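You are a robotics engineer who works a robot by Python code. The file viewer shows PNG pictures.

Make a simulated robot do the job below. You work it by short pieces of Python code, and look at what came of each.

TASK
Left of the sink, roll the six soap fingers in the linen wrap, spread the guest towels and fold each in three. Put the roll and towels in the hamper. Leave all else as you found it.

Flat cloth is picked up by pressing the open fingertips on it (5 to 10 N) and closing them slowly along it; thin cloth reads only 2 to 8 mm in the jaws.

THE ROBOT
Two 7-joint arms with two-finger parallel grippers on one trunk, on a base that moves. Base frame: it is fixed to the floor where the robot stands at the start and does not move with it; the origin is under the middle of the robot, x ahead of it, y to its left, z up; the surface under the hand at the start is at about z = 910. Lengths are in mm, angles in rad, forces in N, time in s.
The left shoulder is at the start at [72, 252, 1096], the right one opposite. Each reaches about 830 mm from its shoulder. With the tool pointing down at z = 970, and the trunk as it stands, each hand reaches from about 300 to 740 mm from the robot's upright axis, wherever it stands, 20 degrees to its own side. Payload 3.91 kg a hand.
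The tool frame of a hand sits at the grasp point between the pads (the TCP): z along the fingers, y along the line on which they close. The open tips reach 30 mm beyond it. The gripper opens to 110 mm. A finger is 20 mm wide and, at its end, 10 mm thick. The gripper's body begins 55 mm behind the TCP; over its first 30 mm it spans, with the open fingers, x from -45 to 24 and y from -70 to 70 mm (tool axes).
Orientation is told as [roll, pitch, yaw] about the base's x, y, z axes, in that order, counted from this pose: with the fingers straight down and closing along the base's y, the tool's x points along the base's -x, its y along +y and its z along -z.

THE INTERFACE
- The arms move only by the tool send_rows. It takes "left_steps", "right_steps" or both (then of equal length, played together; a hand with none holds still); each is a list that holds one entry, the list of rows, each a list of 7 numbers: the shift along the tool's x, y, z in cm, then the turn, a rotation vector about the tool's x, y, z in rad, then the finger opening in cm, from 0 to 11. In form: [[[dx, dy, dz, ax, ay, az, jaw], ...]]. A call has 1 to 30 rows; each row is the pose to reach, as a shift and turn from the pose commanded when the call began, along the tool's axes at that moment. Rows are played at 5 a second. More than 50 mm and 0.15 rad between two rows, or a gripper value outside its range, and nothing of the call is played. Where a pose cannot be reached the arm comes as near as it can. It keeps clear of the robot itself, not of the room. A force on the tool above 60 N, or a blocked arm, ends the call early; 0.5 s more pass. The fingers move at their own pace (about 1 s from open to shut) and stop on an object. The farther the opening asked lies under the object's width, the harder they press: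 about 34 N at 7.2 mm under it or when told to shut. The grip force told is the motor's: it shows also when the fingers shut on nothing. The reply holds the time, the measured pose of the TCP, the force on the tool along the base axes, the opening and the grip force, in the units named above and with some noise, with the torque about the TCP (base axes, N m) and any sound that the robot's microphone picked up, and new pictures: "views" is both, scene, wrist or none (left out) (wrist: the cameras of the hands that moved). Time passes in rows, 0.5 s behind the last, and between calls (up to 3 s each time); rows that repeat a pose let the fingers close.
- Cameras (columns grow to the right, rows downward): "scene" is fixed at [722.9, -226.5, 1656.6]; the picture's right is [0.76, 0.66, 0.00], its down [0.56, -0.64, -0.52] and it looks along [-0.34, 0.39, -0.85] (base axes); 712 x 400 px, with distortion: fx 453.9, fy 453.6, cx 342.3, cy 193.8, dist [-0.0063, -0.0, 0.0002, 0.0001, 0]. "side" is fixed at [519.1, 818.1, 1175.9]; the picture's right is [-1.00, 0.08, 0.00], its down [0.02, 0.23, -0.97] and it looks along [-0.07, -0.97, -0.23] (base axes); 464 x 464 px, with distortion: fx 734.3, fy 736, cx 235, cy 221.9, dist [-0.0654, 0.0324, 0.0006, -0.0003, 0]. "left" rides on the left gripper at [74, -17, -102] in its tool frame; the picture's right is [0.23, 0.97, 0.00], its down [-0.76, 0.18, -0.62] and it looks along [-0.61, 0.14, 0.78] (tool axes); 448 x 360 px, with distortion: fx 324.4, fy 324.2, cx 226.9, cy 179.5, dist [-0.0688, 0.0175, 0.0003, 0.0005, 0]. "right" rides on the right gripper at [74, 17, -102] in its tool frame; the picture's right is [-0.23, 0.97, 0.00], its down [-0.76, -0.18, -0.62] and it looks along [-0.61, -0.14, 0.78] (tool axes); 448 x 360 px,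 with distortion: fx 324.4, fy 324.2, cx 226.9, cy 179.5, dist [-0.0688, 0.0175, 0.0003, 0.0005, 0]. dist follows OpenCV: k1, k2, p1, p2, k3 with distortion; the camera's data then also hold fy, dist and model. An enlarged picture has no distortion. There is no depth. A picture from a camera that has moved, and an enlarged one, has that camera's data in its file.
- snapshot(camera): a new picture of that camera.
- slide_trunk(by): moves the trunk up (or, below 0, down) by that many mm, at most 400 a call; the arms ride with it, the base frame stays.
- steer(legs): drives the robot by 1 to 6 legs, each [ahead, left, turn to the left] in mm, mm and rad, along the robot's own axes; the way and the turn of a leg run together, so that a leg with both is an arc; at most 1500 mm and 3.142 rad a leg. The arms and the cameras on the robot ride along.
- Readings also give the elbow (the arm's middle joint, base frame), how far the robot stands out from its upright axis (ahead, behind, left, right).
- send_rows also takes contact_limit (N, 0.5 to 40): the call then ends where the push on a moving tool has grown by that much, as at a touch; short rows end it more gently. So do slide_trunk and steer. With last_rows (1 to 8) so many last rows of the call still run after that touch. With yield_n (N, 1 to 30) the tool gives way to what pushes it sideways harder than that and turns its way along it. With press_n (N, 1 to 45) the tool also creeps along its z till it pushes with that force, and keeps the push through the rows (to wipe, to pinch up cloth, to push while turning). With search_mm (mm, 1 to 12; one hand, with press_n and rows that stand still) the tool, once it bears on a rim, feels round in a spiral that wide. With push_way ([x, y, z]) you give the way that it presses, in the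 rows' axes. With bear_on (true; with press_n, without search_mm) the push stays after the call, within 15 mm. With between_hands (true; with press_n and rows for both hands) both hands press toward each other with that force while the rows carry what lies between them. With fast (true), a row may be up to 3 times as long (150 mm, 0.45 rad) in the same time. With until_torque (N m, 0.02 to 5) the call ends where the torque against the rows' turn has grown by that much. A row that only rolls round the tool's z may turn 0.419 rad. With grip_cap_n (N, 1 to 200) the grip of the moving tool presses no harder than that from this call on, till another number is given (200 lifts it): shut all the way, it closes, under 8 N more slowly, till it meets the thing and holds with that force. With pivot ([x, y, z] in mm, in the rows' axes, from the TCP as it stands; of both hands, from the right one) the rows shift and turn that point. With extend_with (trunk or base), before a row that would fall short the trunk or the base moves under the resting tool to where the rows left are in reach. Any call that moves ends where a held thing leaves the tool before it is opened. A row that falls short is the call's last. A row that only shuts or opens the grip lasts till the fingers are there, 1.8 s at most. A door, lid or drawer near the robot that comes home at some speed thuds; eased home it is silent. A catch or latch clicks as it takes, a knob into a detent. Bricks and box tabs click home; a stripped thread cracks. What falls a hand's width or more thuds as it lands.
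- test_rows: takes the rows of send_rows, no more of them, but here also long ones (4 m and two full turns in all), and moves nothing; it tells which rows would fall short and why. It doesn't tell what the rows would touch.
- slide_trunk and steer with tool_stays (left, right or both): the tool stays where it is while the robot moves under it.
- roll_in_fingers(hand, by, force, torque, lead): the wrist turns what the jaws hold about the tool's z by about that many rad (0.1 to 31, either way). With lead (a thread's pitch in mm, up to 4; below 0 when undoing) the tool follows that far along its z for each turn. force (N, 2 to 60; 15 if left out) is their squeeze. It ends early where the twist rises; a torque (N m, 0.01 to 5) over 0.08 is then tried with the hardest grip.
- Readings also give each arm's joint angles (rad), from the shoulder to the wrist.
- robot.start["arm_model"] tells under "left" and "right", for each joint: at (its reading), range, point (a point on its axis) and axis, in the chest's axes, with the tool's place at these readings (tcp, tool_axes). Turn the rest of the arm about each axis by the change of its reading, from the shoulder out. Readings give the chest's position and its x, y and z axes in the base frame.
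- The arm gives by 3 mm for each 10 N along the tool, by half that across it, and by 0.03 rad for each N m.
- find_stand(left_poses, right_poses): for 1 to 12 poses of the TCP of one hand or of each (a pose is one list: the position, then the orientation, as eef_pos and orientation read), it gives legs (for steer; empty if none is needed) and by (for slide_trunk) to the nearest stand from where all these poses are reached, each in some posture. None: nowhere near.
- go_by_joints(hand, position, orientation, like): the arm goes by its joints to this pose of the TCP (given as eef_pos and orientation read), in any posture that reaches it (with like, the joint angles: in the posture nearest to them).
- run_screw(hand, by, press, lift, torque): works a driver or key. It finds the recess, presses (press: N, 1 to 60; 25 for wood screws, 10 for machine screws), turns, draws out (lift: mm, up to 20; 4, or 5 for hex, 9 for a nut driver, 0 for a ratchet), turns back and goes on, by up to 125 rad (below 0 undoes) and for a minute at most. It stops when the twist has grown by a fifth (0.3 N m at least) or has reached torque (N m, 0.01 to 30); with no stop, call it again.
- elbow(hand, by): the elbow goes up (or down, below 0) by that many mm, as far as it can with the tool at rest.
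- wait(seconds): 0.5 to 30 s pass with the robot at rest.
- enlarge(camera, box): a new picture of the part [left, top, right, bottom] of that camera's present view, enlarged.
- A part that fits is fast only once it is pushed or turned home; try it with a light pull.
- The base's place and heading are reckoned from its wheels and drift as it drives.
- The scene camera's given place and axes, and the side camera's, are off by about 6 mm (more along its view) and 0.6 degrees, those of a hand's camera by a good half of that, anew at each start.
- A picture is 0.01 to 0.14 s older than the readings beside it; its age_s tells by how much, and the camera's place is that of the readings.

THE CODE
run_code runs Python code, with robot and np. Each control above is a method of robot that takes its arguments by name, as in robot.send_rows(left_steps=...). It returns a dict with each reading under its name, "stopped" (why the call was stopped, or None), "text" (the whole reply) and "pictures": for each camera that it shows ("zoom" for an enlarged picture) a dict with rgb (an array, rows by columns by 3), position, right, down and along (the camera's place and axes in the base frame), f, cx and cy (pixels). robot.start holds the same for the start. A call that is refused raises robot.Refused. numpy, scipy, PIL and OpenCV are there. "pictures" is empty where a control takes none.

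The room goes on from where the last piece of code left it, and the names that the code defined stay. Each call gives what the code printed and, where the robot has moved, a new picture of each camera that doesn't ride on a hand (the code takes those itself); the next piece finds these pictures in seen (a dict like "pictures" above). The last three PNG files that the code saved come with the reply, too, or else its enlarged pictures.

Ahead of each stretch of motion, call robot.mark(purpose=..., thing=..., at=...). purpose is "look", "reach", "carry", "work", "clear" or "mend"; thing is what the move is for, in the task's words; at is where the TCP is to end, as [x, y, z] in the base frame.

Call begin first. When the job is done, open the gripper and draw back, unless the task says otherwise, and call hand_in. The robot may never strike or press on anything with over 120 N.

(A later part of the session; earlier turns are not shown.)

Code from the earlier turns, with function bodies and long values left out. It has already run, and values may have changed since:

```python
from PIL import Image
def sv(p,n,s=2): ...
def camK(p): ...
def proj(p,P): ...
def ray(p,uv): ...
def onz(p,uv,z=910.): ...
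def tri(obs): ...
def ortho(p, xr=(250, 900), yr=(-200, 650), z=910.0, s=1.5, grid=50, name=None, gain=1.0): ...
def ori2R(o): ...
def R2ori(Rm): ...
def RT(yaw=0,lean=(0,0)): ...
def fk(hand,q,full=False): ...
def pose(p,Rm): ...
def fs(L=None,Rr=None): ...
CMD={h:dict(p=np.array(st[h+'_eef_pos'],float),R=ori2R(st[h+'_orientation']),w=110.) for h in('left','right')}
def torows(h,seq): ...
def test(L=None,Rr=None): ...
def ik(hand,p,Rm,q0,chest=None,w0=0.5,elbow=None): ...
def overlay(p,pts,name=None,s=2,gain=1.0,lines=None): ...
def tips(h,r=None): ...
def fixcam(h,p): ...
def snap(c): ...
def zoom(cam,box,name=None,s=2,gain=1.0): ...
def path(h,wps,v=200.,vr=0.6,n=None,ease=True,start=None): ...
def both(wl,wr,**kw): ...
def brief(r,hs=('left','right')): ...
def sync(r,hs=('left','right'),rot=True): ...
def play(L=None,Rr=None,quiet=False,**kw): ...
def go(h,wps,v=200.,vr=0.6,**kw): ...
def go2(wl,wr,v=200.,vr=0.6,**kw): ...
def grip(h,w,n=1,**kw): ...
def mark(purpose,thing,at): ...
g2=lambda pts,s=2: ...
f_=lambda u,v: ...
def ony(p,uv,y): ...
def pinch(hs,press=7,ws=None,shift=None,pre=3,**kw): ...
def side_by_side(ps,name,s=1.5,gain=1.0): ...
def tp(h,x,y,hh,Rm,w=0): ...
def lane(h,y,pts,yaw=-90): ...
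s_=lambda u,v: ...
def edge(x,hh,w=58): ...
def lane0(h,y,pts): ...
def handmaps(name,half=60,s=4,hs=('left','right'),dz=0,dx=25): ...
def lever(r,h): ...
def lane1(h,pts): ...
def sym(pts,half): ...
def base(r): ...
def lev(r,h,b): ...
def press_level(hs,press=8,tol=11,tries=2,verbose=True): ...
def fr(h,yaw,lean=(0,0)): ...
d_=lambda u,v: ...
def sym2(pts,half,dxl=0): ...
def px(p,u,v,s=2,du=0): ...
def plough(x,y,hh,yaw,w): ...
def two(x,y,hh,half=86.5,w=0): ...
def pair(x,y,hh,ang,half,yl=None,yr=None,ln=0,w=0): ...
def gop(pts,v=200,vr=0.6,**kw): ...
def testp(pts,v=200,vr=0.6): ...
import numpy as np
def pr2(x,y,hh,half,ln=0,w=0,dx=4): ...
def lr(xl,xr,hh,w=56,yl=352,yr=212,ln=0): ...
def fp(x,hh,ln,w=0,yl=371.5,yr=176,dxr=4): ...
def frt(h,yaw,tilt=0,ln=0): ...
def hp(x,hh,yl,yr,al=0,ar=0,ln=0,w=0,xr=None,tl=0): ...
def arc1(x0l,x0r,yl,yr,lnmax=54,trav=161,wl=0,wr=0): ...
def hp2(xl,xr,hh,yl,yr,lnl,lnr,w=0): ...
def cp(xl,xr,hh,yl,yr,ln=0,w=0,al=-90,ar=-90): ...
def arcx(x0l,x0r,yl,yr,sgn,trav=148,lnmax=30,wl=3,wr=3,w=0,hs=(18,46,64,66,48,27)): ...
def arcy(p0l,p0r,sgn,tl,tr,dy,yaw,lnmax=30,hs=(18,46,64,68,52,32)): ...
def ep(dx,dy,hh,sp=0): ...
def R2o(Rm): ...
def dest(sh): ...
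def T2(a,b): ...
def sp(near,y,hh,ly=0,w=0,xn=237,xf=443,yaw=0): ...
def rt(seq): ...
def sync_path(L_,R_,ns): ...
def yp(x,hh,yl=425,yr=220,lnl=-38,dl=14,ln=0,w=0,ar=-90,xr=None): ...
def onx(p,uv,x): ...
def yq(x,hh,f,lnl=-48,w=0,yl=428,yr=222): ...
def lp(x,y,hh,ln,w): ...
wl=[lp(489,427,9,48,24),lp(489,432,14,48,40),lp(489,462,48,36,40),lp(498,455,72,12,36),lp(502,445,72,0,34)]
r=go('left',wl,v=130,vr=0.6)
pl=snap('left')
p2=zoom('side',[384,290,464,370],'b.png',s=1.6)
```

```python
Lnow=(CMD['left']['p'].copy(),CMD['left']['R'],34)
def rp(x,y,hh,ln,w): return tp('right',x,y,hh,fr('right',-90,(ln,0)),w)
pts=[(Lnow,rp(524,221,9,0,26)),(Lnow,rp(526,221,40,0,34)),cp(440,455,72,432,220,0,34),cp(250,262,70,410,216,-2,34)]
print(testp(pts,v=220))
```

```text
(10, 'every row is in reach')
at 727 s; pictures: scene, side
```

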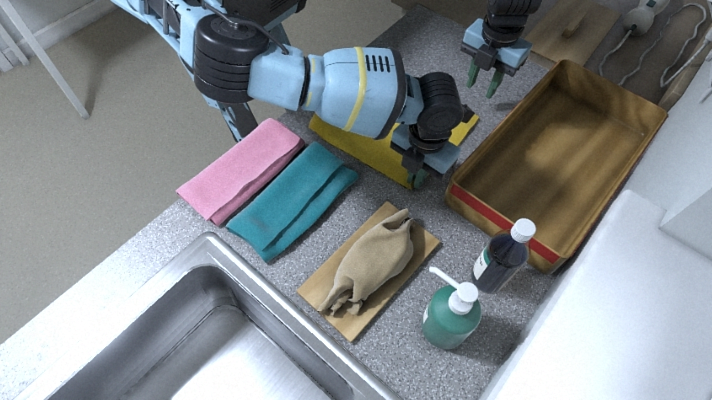

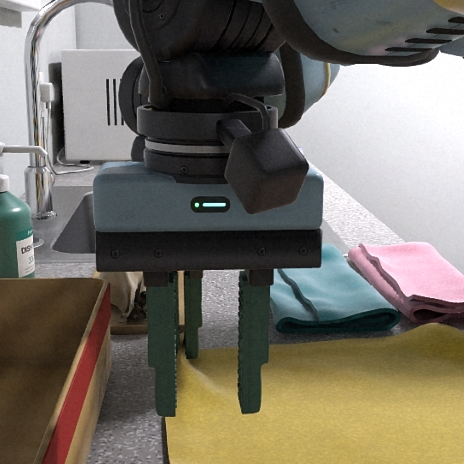

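```python
mark('reach','yellow guest towel',(262,216,1014))
r=gop(pts,v=200); sync_=None
handmaps('a.png',half=90,s=3.5,dz=3,dx=10)
p=zoom('scene',[270,30,500,210],None)
im=ortho(p,xr=(170,600),yr=(140,520),z=914,s=2.4,grid=50,name='b.png',gain=1.2)
```

```text
left p [249.3, 408.4, 1010.2] o [0.03, 0.023, -1.566] F [0.3, 0.2, -0.6] w 34.0 g 0.0 q [2.4, 0.3, -2.05, 2.19, 1.78, -1.08, 0.17]
right p [262.3, 215.0, 1014.7] o [0.034, -0.012, -1.579] F [0.1, -0.4, 0.4] w 34.0 g 0.0 q [2.28, 0.64, -1.96, 2.3, -1.48, 1.27, 0.02]
TEXT ["left joints allow a turn about the tool's z of: [3.142, -2.967]", "right joints allow a turn about the tool's z of: [2.967, -2.967]"]
at 730 s; pictures: scene, side, a.png, b.png
```

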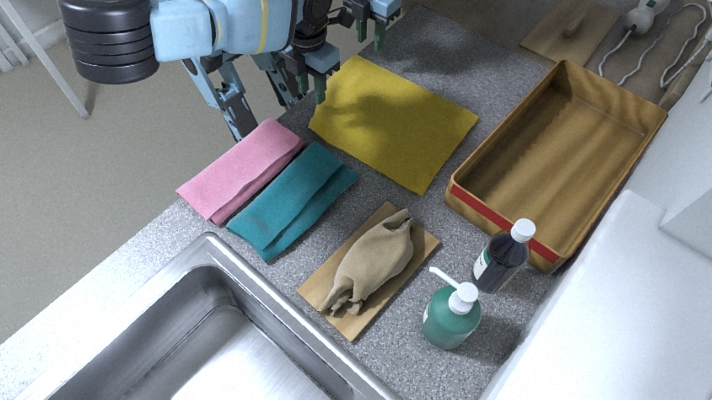

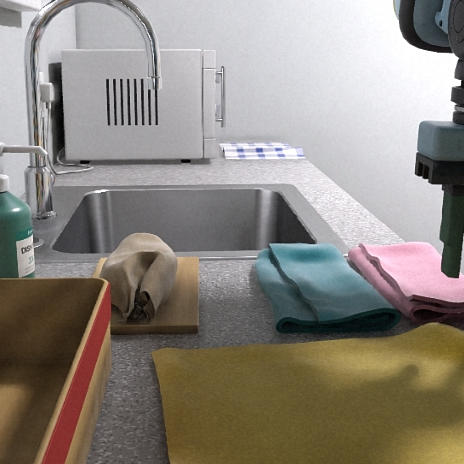

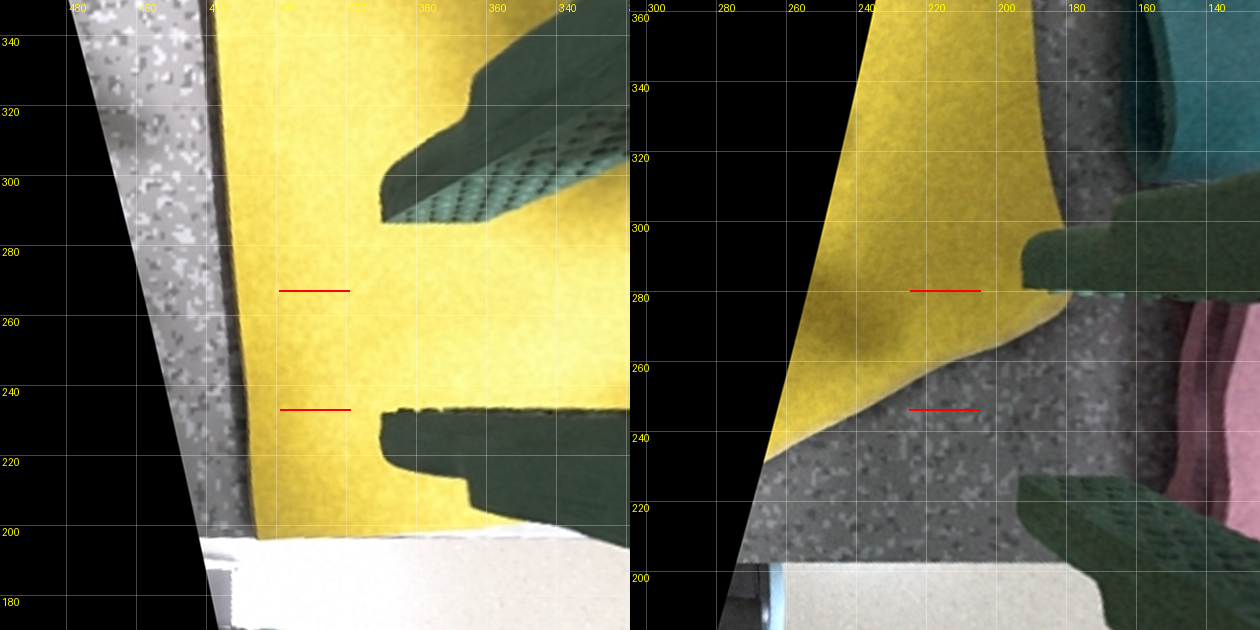

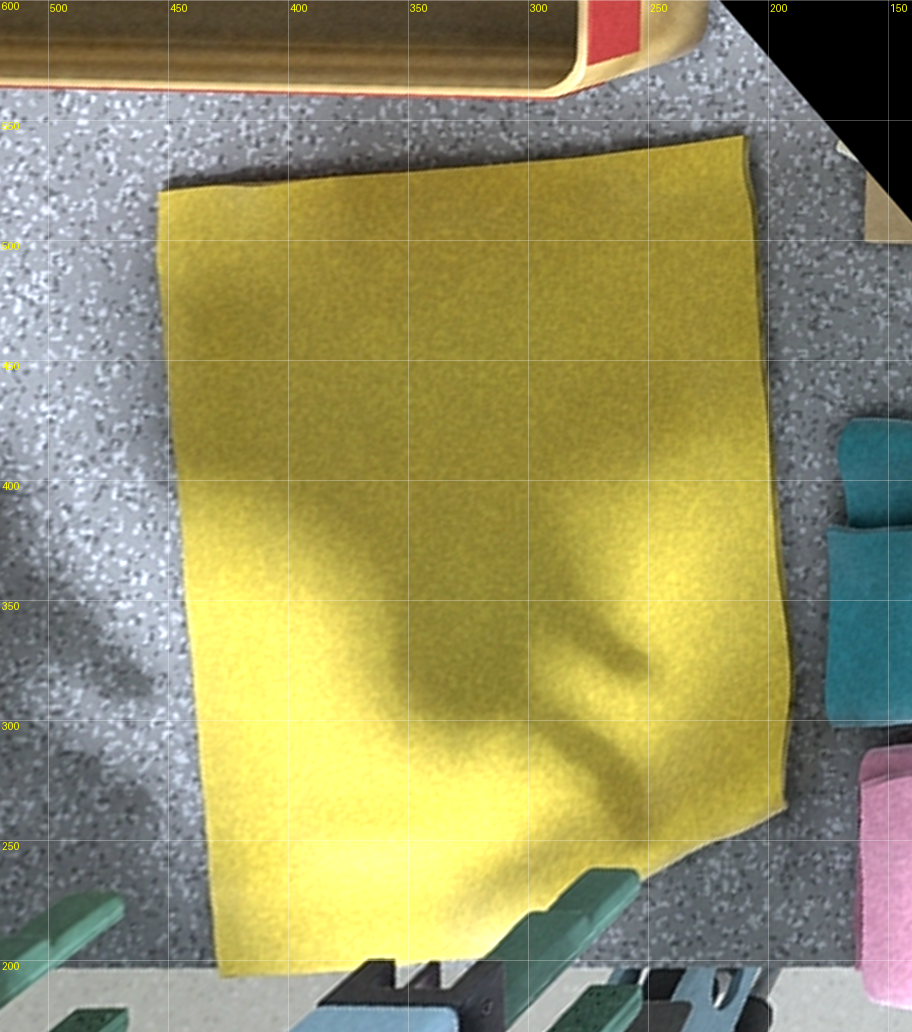

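```python
mark('mend','yellow guest towel',(334,210,953))
r=go('right',[rp(322,211,38,0,34),rp(334,210,9,0,34)],v=130)
r=pinch(['right'],press=7,cap=20); brief(r,('right',))
sync(r,('right',),rot=False)
```

```text
right p [335.8, 208.3, 953.3] o [0.002, -0.012, -1.572] F [0.1, -0.3, 0.2] w 34.0 g 0.0 q [2.13, 0.59, -2.03, 2.0, -1.54, 1.21, -0.21]
TEXT ["right joints allow a turn about the tool's z of: [3.142, -2.793]"]
right p [335.2, 209.3, 947.1] o [0.005, -0.011, -1.575] F [-1.2, -0.5, 7.2] w 4.6 g 20.3 q [2.12, 0.59, -2.03, 2.0, -1.55, 1.2, -0.2]
TEXT ["right joints allow a turn about the tool's z of: [3.142, -2.793]"]
right p [335.2, 209.3, 947.1] o [0.005, -0.011, -1.575] F [-1.2, -0.5, 7.2] w 4.6 g 20.3 q [2.12, 0.59, -2.03, 2.0, -1.55, 1.2, -0.2]
TEXT ["right joints allow a turn about the tool's z of: [3.142, -2.793]"]
at 735 s; pictures: scene, side
```

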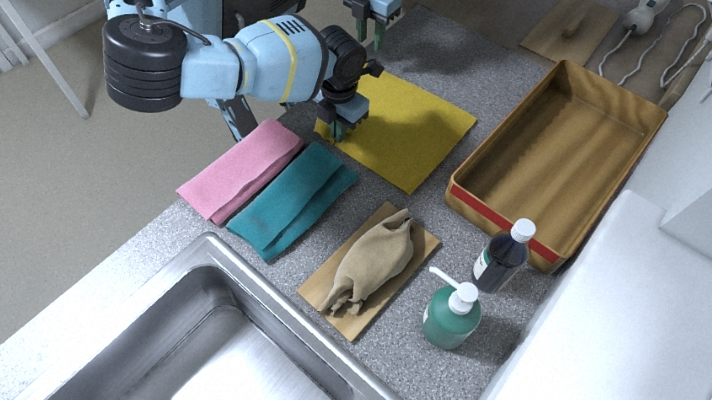

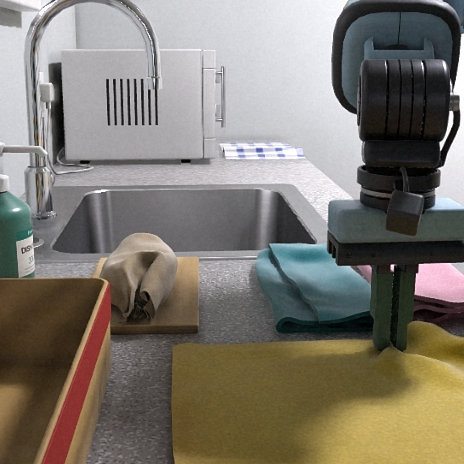

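```python
r=go('right',[rp(340,210,25,0,0),rp(356,211,58,0,0)],v=90)
p=zoom('scene',[290,80,380,160],'a.png',s=1.3,gain=1.3)
pr=snap('right'); Image.fromarray(pr['rgb']).resize((896,720),Image.LANCZOS).save('c.png')
p2=zoom('side',[300,250,464,414],'b.png',s=1.3)
```

```text
right p [355.9, 210.3, 1000.1] o [0.004, -0.011, -1.576] F [0.0, -0.3, 0.0] w 4.5 g 20.6 q [2.19, 0.59, -1.96, 1.94, -1.43, 1.29, -0.29]
TEXT ["right joints allow a turn about the tool's z of: [3.491, -2.618]"]
at 736 s; pictures: scene, side, a.png, c.png, b.png
```

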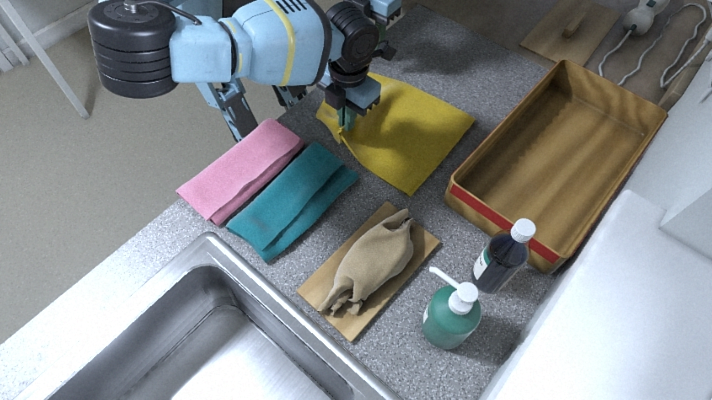

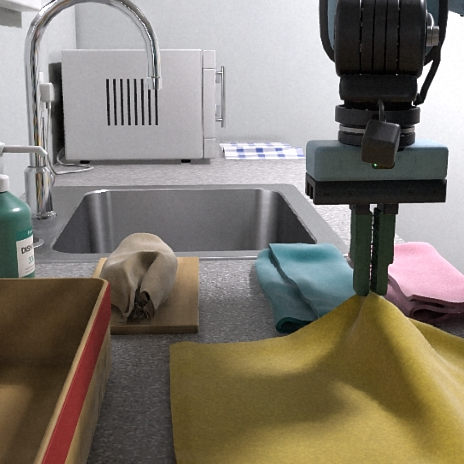

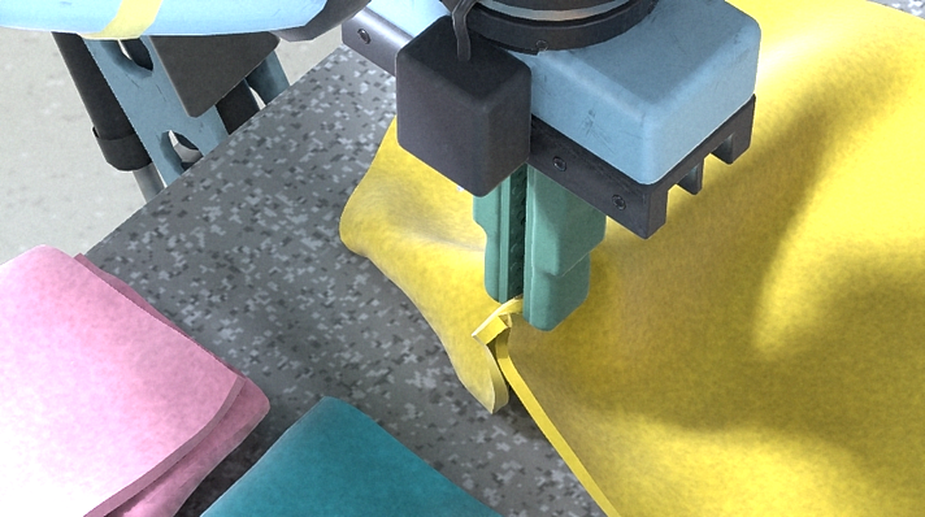

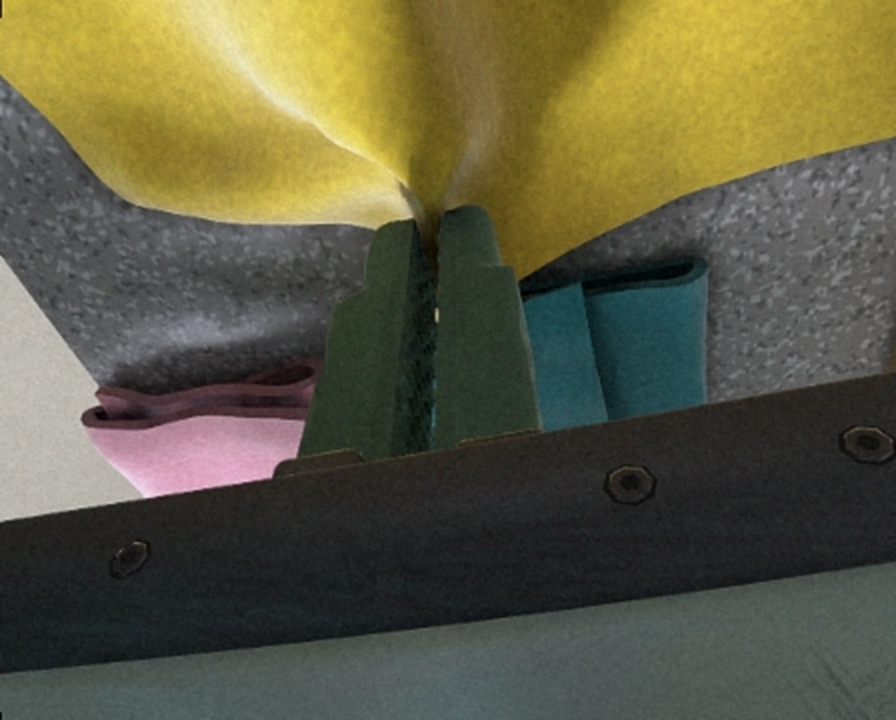

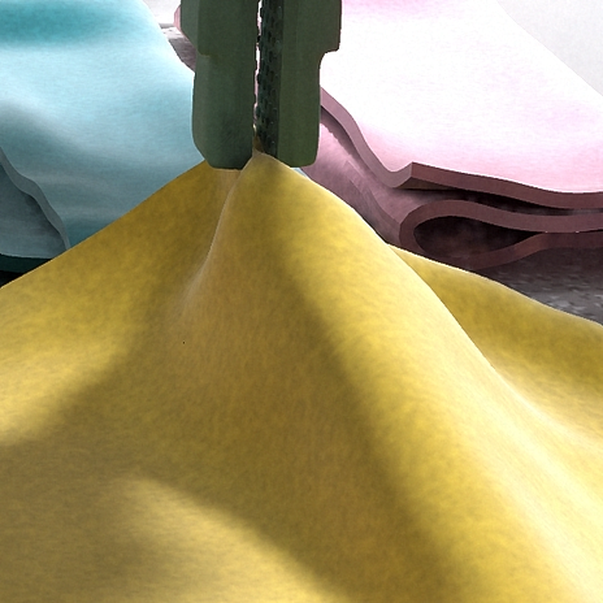

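```python
for uv in [(495,412),(340,235),(400,285),(395,120)]:
    print(uv,onz(p,np.array(uv)/1.3,915) )
q=zoom('scene',[322,112,362,152],'a.png',s=1.5,gain=1.5)
q=zoom('scene',[270,30,500,210],None)
im=ortho(q,xr=(170,600),yr=(140,520),z=914,s=2.4,grid=50,name='b.png',gain=1.2)
```

```text
(495, 412) [[343.53 203.58 915.  ]]
(340, 235) [[256.35 225.45 915.  ]]
(400, 285) [[285.7  222.57 915.  ]]
(395, 120) [[235.77 275.36 915.  ]]
at 736 s; pictures: a.png, b.png
```

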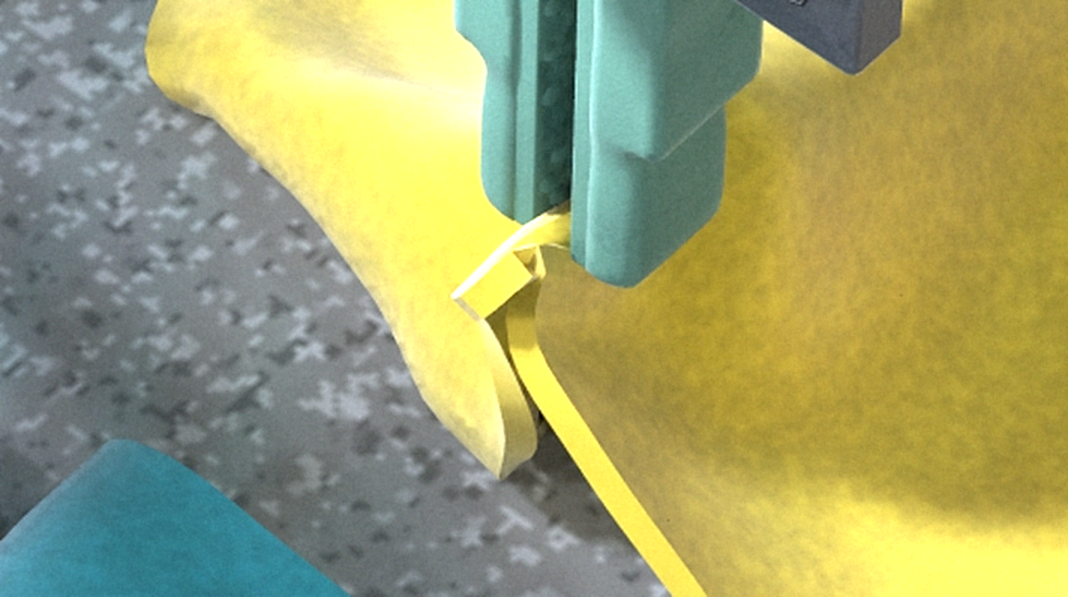

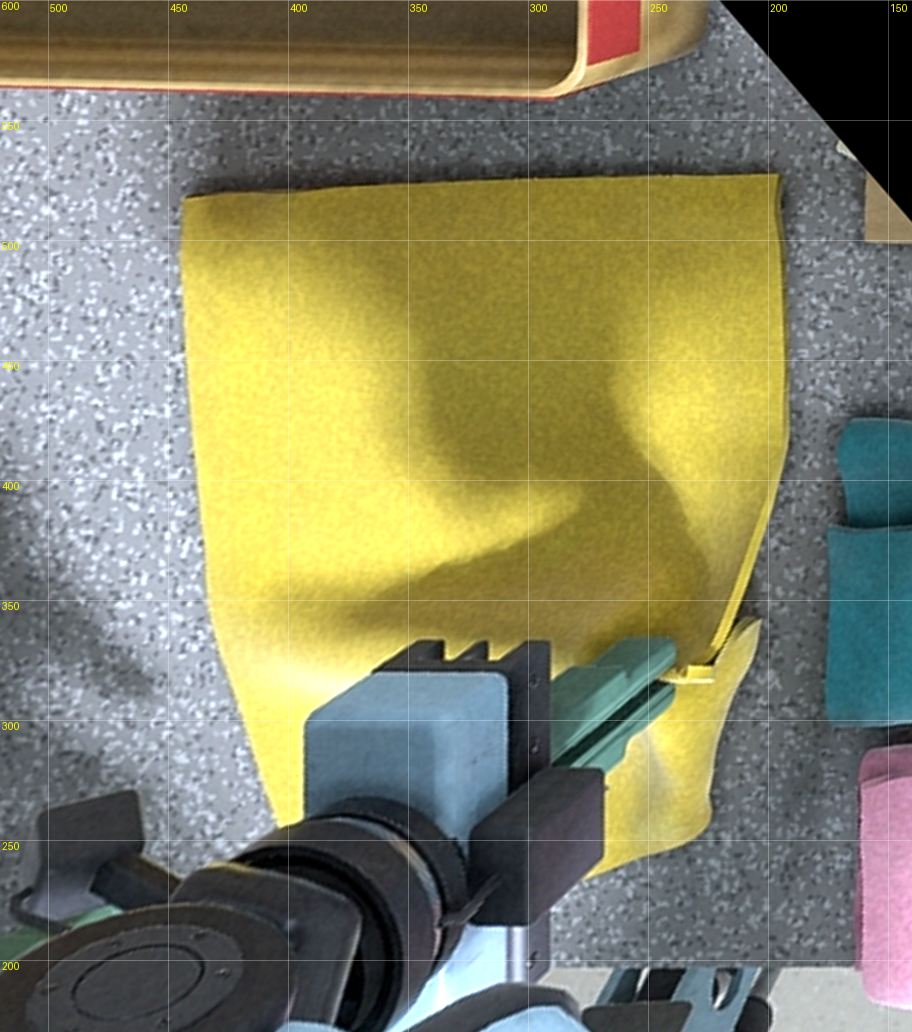

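```python
r=go('right',[rp(370,211,108,0,0)],v=80)
q=zoom('scene',[290,70,400,170],'a.png',s=1.4,gain=1.3)
pr=snap('right'); Image.fromarray(pr['rgb']).resize((896,720),Image.LANCZOS).save('c.png')
pl=snap('left'); Image.fromarray(pl['rgb']).resize((896,720),Image.LANCZOS).save('b.png')
```

```text
right p [369.4, 210.8, 1050.3] o [0.004, -0.011, -1.575] F [0.0, -0.4, -0.1] w 4.5 g 19.9 q [2.27, 0.59, -1.91, 1.88, -1.33, 1.37, -0.35]
TEXT ["right joints allow a turn about the tool's z of: [3.665, -2.618]"]
at 737 s; pictures: scene, side, a.png, c.png, b.png
```

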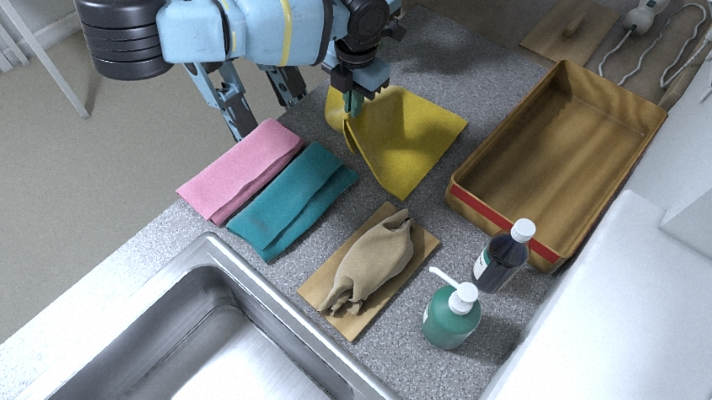

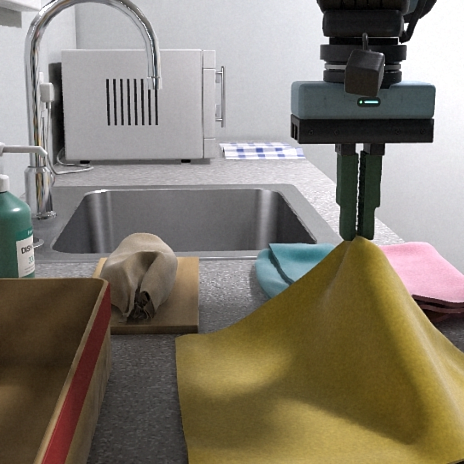

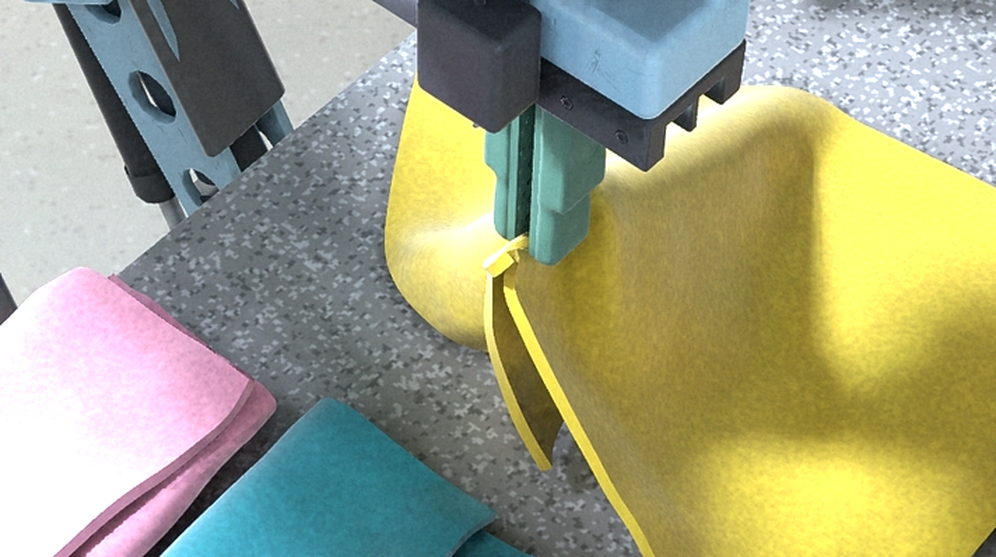

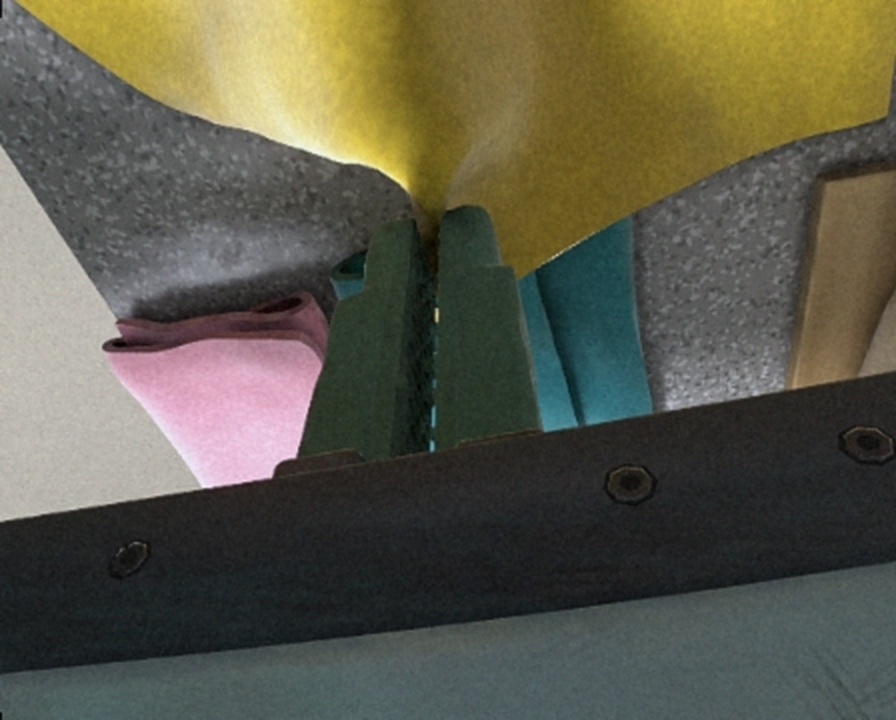

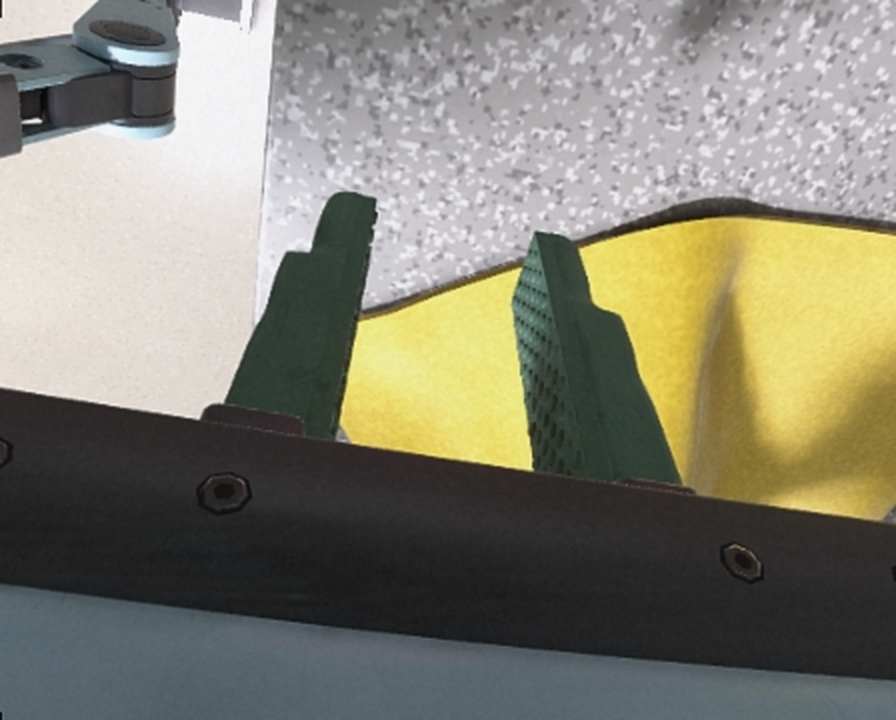

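```python
for z in (914,925,935): print(z,onz(q,np.array((545,468))/1.4,z))
i1=ortho(pl,xr=(170,420),yr=(290,480),z=913,s=3.5,grid=20)
q2=zoom('scene',[270,30,500,210],None)
i2=ortho(q2,xr=(170,600),yr=(140,520),z=914,s=2.03,grid=50,gain=1.2)
W=Image.new('RGB',(i1.width+i2.width,max(i1.height,i2.height))); W.paste(i1,(0,0)); W.paste(i2,(i1.width,0)); W.save('a.png')
q3=zoom('left',[130,120,250,240],'b.png',s=1.2)
```

```text
914 [[380.85 202.04 914.  ]]
925 [[385.92 195.69 925.  ]]
935 [[390.52 189.92 935.  ]]
at 737 s; pictures: a.png, b.png
```

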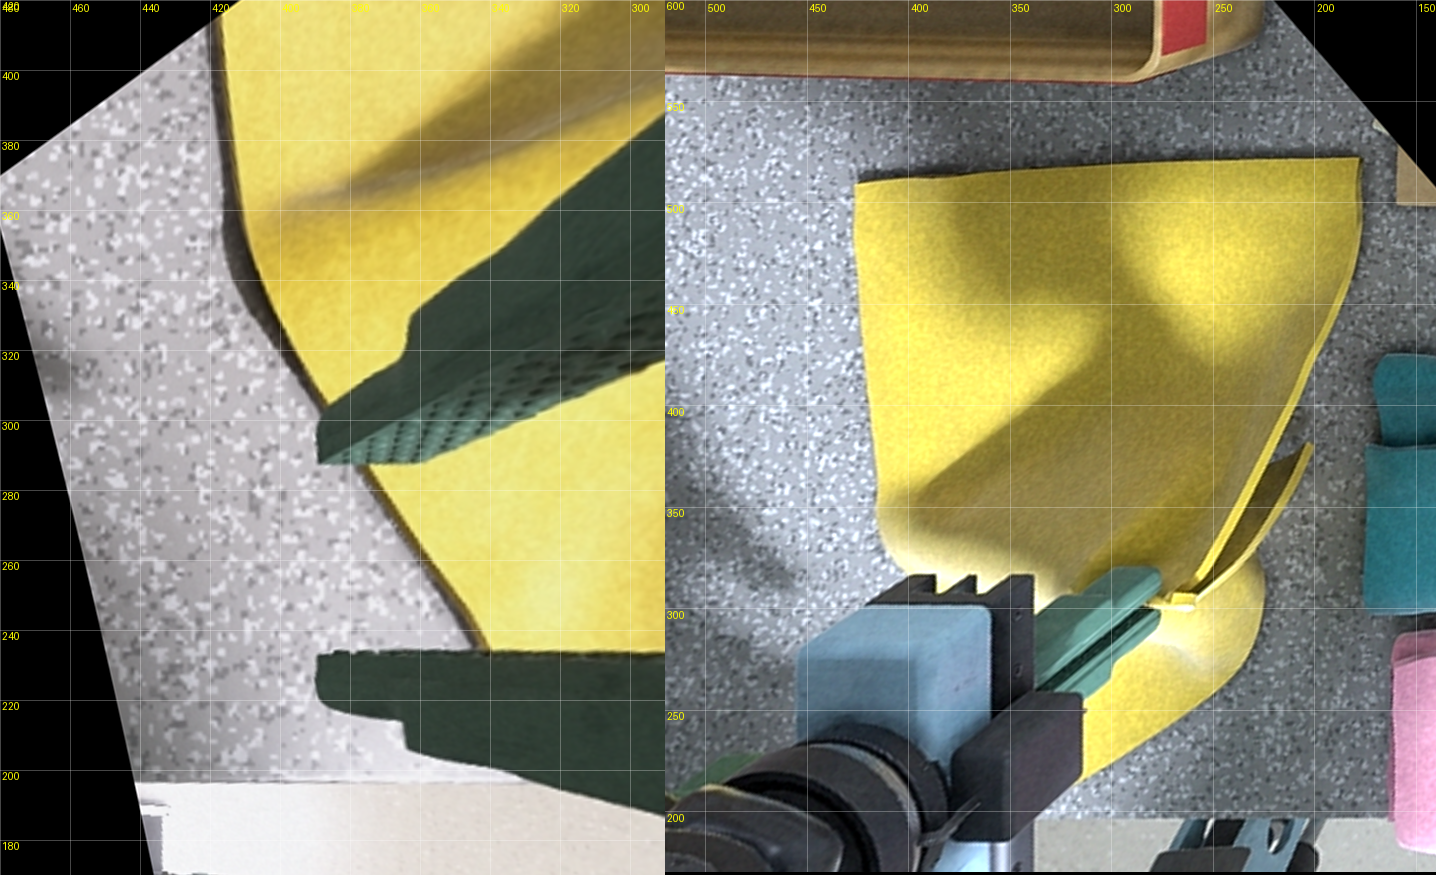

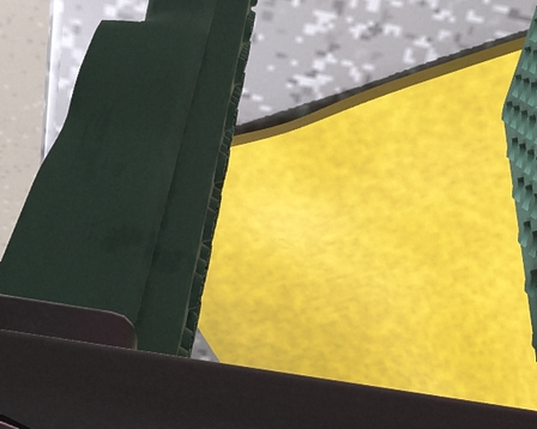

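```python
def b2p(uv): return np.array(uv)/1.2
e1=onz(q3,b2p((300,115)),913)[0]; e2=onz(q3,b2p((520,42)),913)[0]; h1=onz(q3,b2p((200,332)),913)[0]; h2=onz(q3,b2p((218,360)),913)[0]; e0=onz(q3,b2p((236,137)),913)[0]
print(e0,e1,e2,h1,h2)
u=(e2-e1)[:2]; u/=np.linalg.norm(u); v_=np.array([u[1],-u[0]]); print(u,np.degrees(np.arctan2(u[1],u[0])))
cor=e1[:2]+u*np.dot(h1[:2]-e1[:2],u); print('corner',cor)
cen=cor+13*u+20*v_; print(cen)
yw=-90+np.degrees(np.arctan2(u[1],u[0]))
Rc_=frt('left',yw,0,0); print(np.round(Rc_,2))
Rc_=fr('left',yw,(-2*u[0],-2*u[1]))
Rnow=(CMD['right']['p'].copy(),CMD['right']['R'],0)
pts=[(tp('left',cen[0]-3,cen[1]+12,48,Rc_,34),Rnow),(tp('left',cen[0],cen[1],34,Rc_,34),Rnow),(tp('left',cen[0],cen[1],8,Rc_,34),Rnow)]
print(testp(pts,v=150))
```

```text
[235.32 342.09 913.  ] [247.31 350.18 913.  ] [286.71 376.1  913.  ] [235.17 285.01 913.  ] [240.61 276.53 913.  ]
[0.84 0.55] 33.34172589910418
corner [208.91 324.92]
[230.77 315.36]
[[-0.55  0.84  0.  ]
 [ 0.84  0.55  0.02]
 [ 0.02  0.01 -1.  ]]
(8, 'every row is in reach')
at 737 s; pictures: scene, side
```

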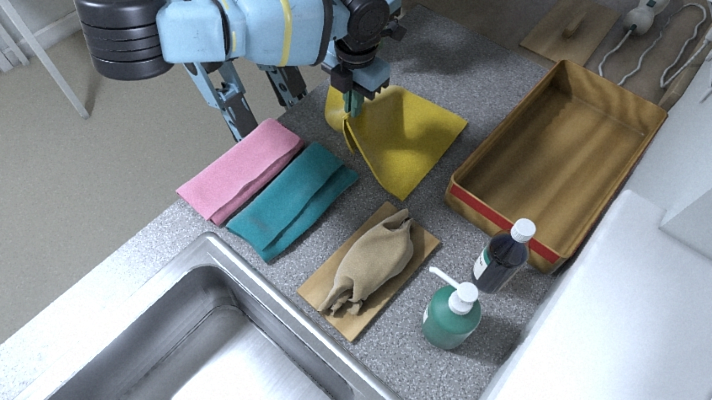

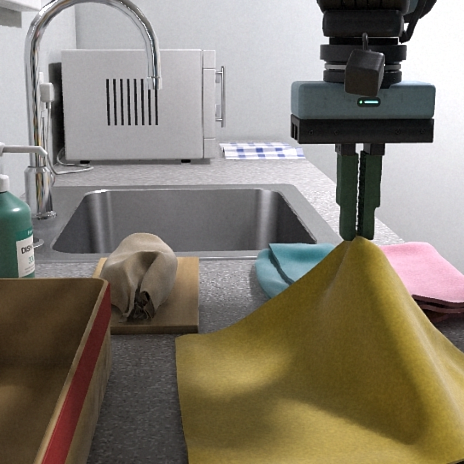

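```python
mark('reach','yellow guest towel',(cen[0],cen[1],945))
r=go('left',[pts[0][0],pts[1][0]],v=150)
handmaps('a.png',half=60,s=5,hs=('left',),dz=3,dx=10)
pl=snap('left'); Image.fromarray(pl['rgb']).resize((896,720),Image.LANCZOS).save('b.png')
```

```text
left p [230.4, 312.6, 974.7] o [0.047, 0.021, -0.984] F [0.2, 0.3, -0.5] w 34.0 g 0.0 q [2.34, -0.05, -2.04, 1.98, 1.82, -1.03, 0.87]
TEXT ["left joints allow a turn about the tool's z of: [3.84, -1.92]"]
at 739 s; pictures: scene, side, a.png, b.png
```

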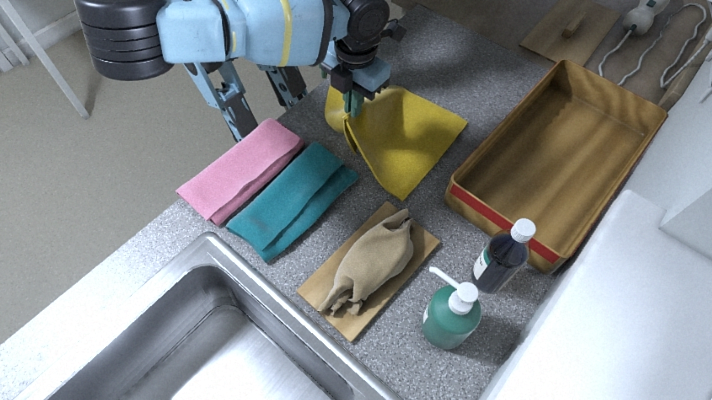

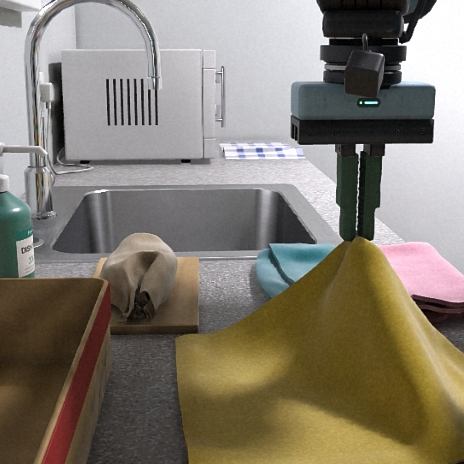

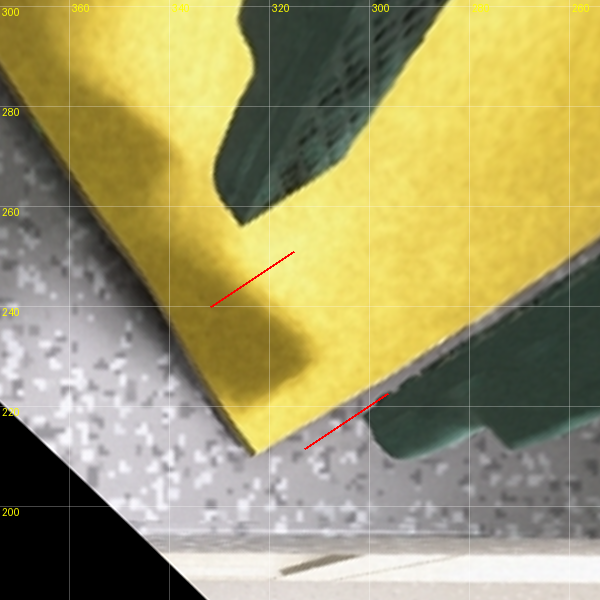

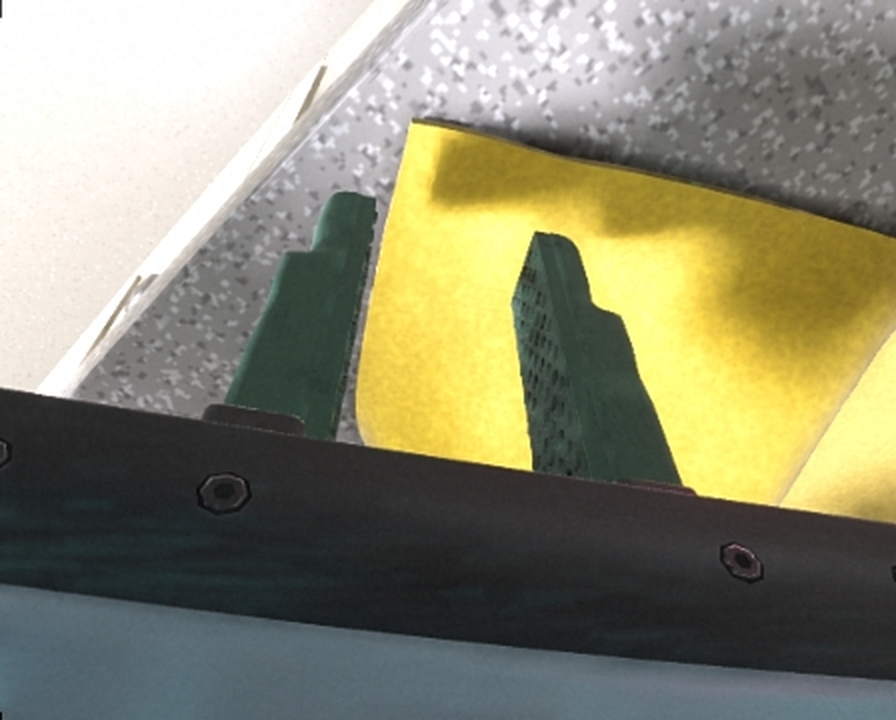

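```python
r=go('left',[pts[2][0]],v=100)
r=pinch(['left'],press=8,cap=20,shift={'left':(14*u[0],14*u[1],0)})
sync(r,('left',),rot=False)
pl=snap('left'); Image.fromarray(pl['rgb']).resize((896,720),Image.LANCZOS).save('b.png')
```

```text
left p [230.7, 313.2, 948.4] o [0.045, 0.02, -0.986] F [0.4, 0.3, -0.5] w 34.0 g 0.2 q [2.32, -0.08, -2.09, 1.97, 1.77, -0.98, 0.89]
TEXT ["left joints allow a turn about the tool's z of: [3.84, -1.745]"]
left p [241.7, 319.8, 941.4] o [0.043, 0.013, -0.983] F [-1.4, -0.3, 7.1] w 4.5 g 21.5 q [2.3, -0.05, -2.12, 1.96, 1.75, -0.96, 0.87]
TEXT ["left joints allow a turn about the tool's z of: [3.84, -2.094]"]
at 743 s; pictures: scene, side, b.png
```

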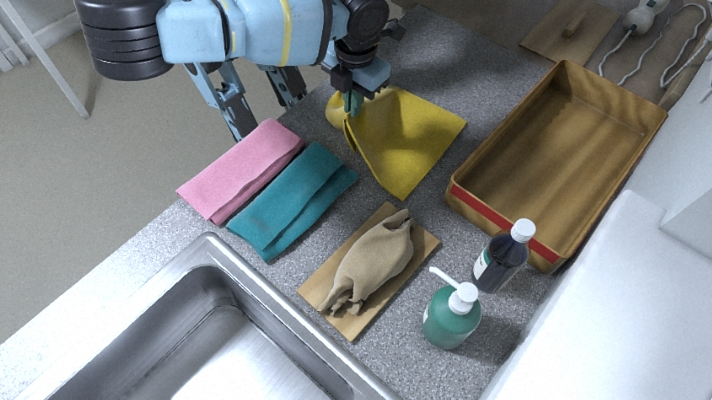

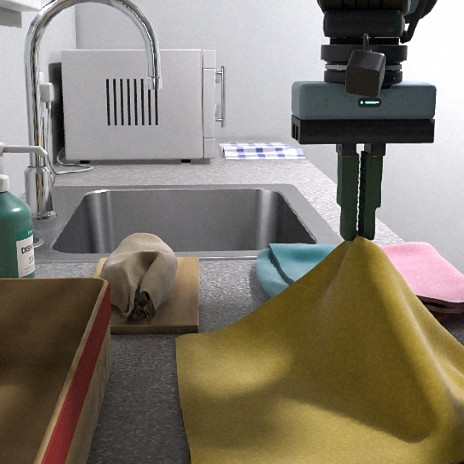

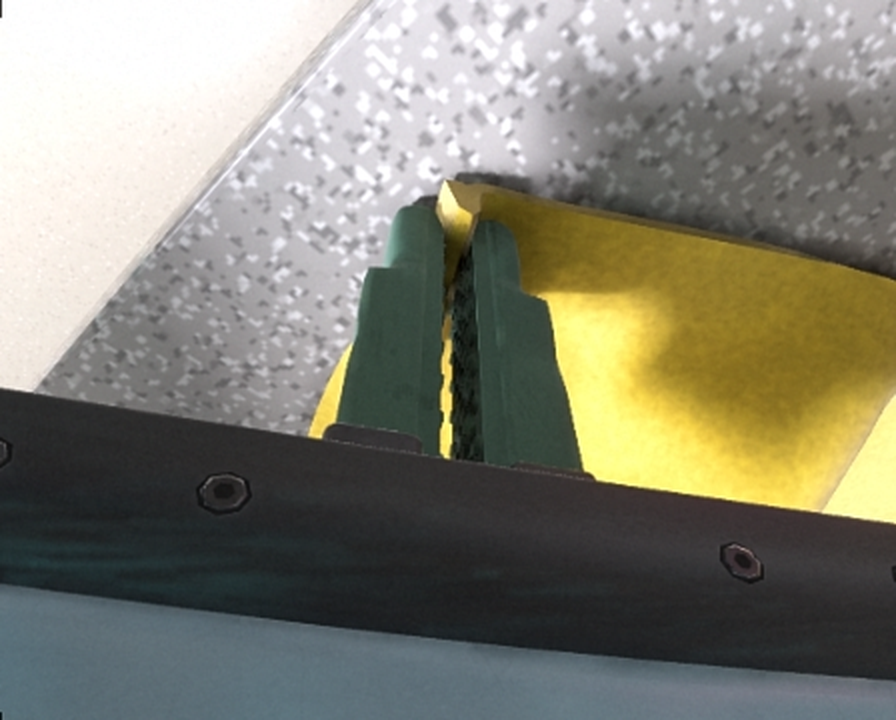

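```python
mark('mend','yellow guest towel',(266,402,1005))
def lq(x,y,hh,yaw=-90,ln=0,w=0): return tp('left',x,y,hh,fr('left',yaw,(ln,0)),w)
pts=[(lq(243,326,22,-60),Rnow),(lq(250,368,52,-78),rp(368,212,112,0,0)),(lq(266,402,66),rp(366,212,116,0,0))]
r=gop(pts,v=110)
q=zoom('scene',[280,60,400,170],'a.png',s=1.4,gain=1.3)
pr=snap('right'); pl=snap('left')
W=Image.new('RGB',(896*2,720))
W.paste(Image.fromarray(pl['rgb']).resize((896,720),Image.LANCZOS),(0,0)); W.paste(Image.fromarray(pr['rgb']).resize((896,720),Image.LANCZOS),(896,0)); W.save('b.png')
```

```text
left p [266.5, 403.8, 1002.5] o [0.0, 0.018, -1.571] F [0.4, 0.2, -0.5] w 4.4 g 20.9 q [2.36, 0.29, -2.06, 2.11, 1.81, -1.09, 0.08]
right p [366.2, 212.0, 1057.8] o [0.004, -0.011, -1.576] F [0.1, -0.2, 0.0] w 4.5 g 20.0 q [2.28, 0.59, -1.9, 1.89, -1.31, 1.38, -0.35]
TEXT ["left joints allow a turn about the tool's z of: [3.142, -3.142]", "right joints allow a turn about the tool's z of: [3.665, -2.618]"]
at 745 s; pictures: scene, side, a.png, b.png
```

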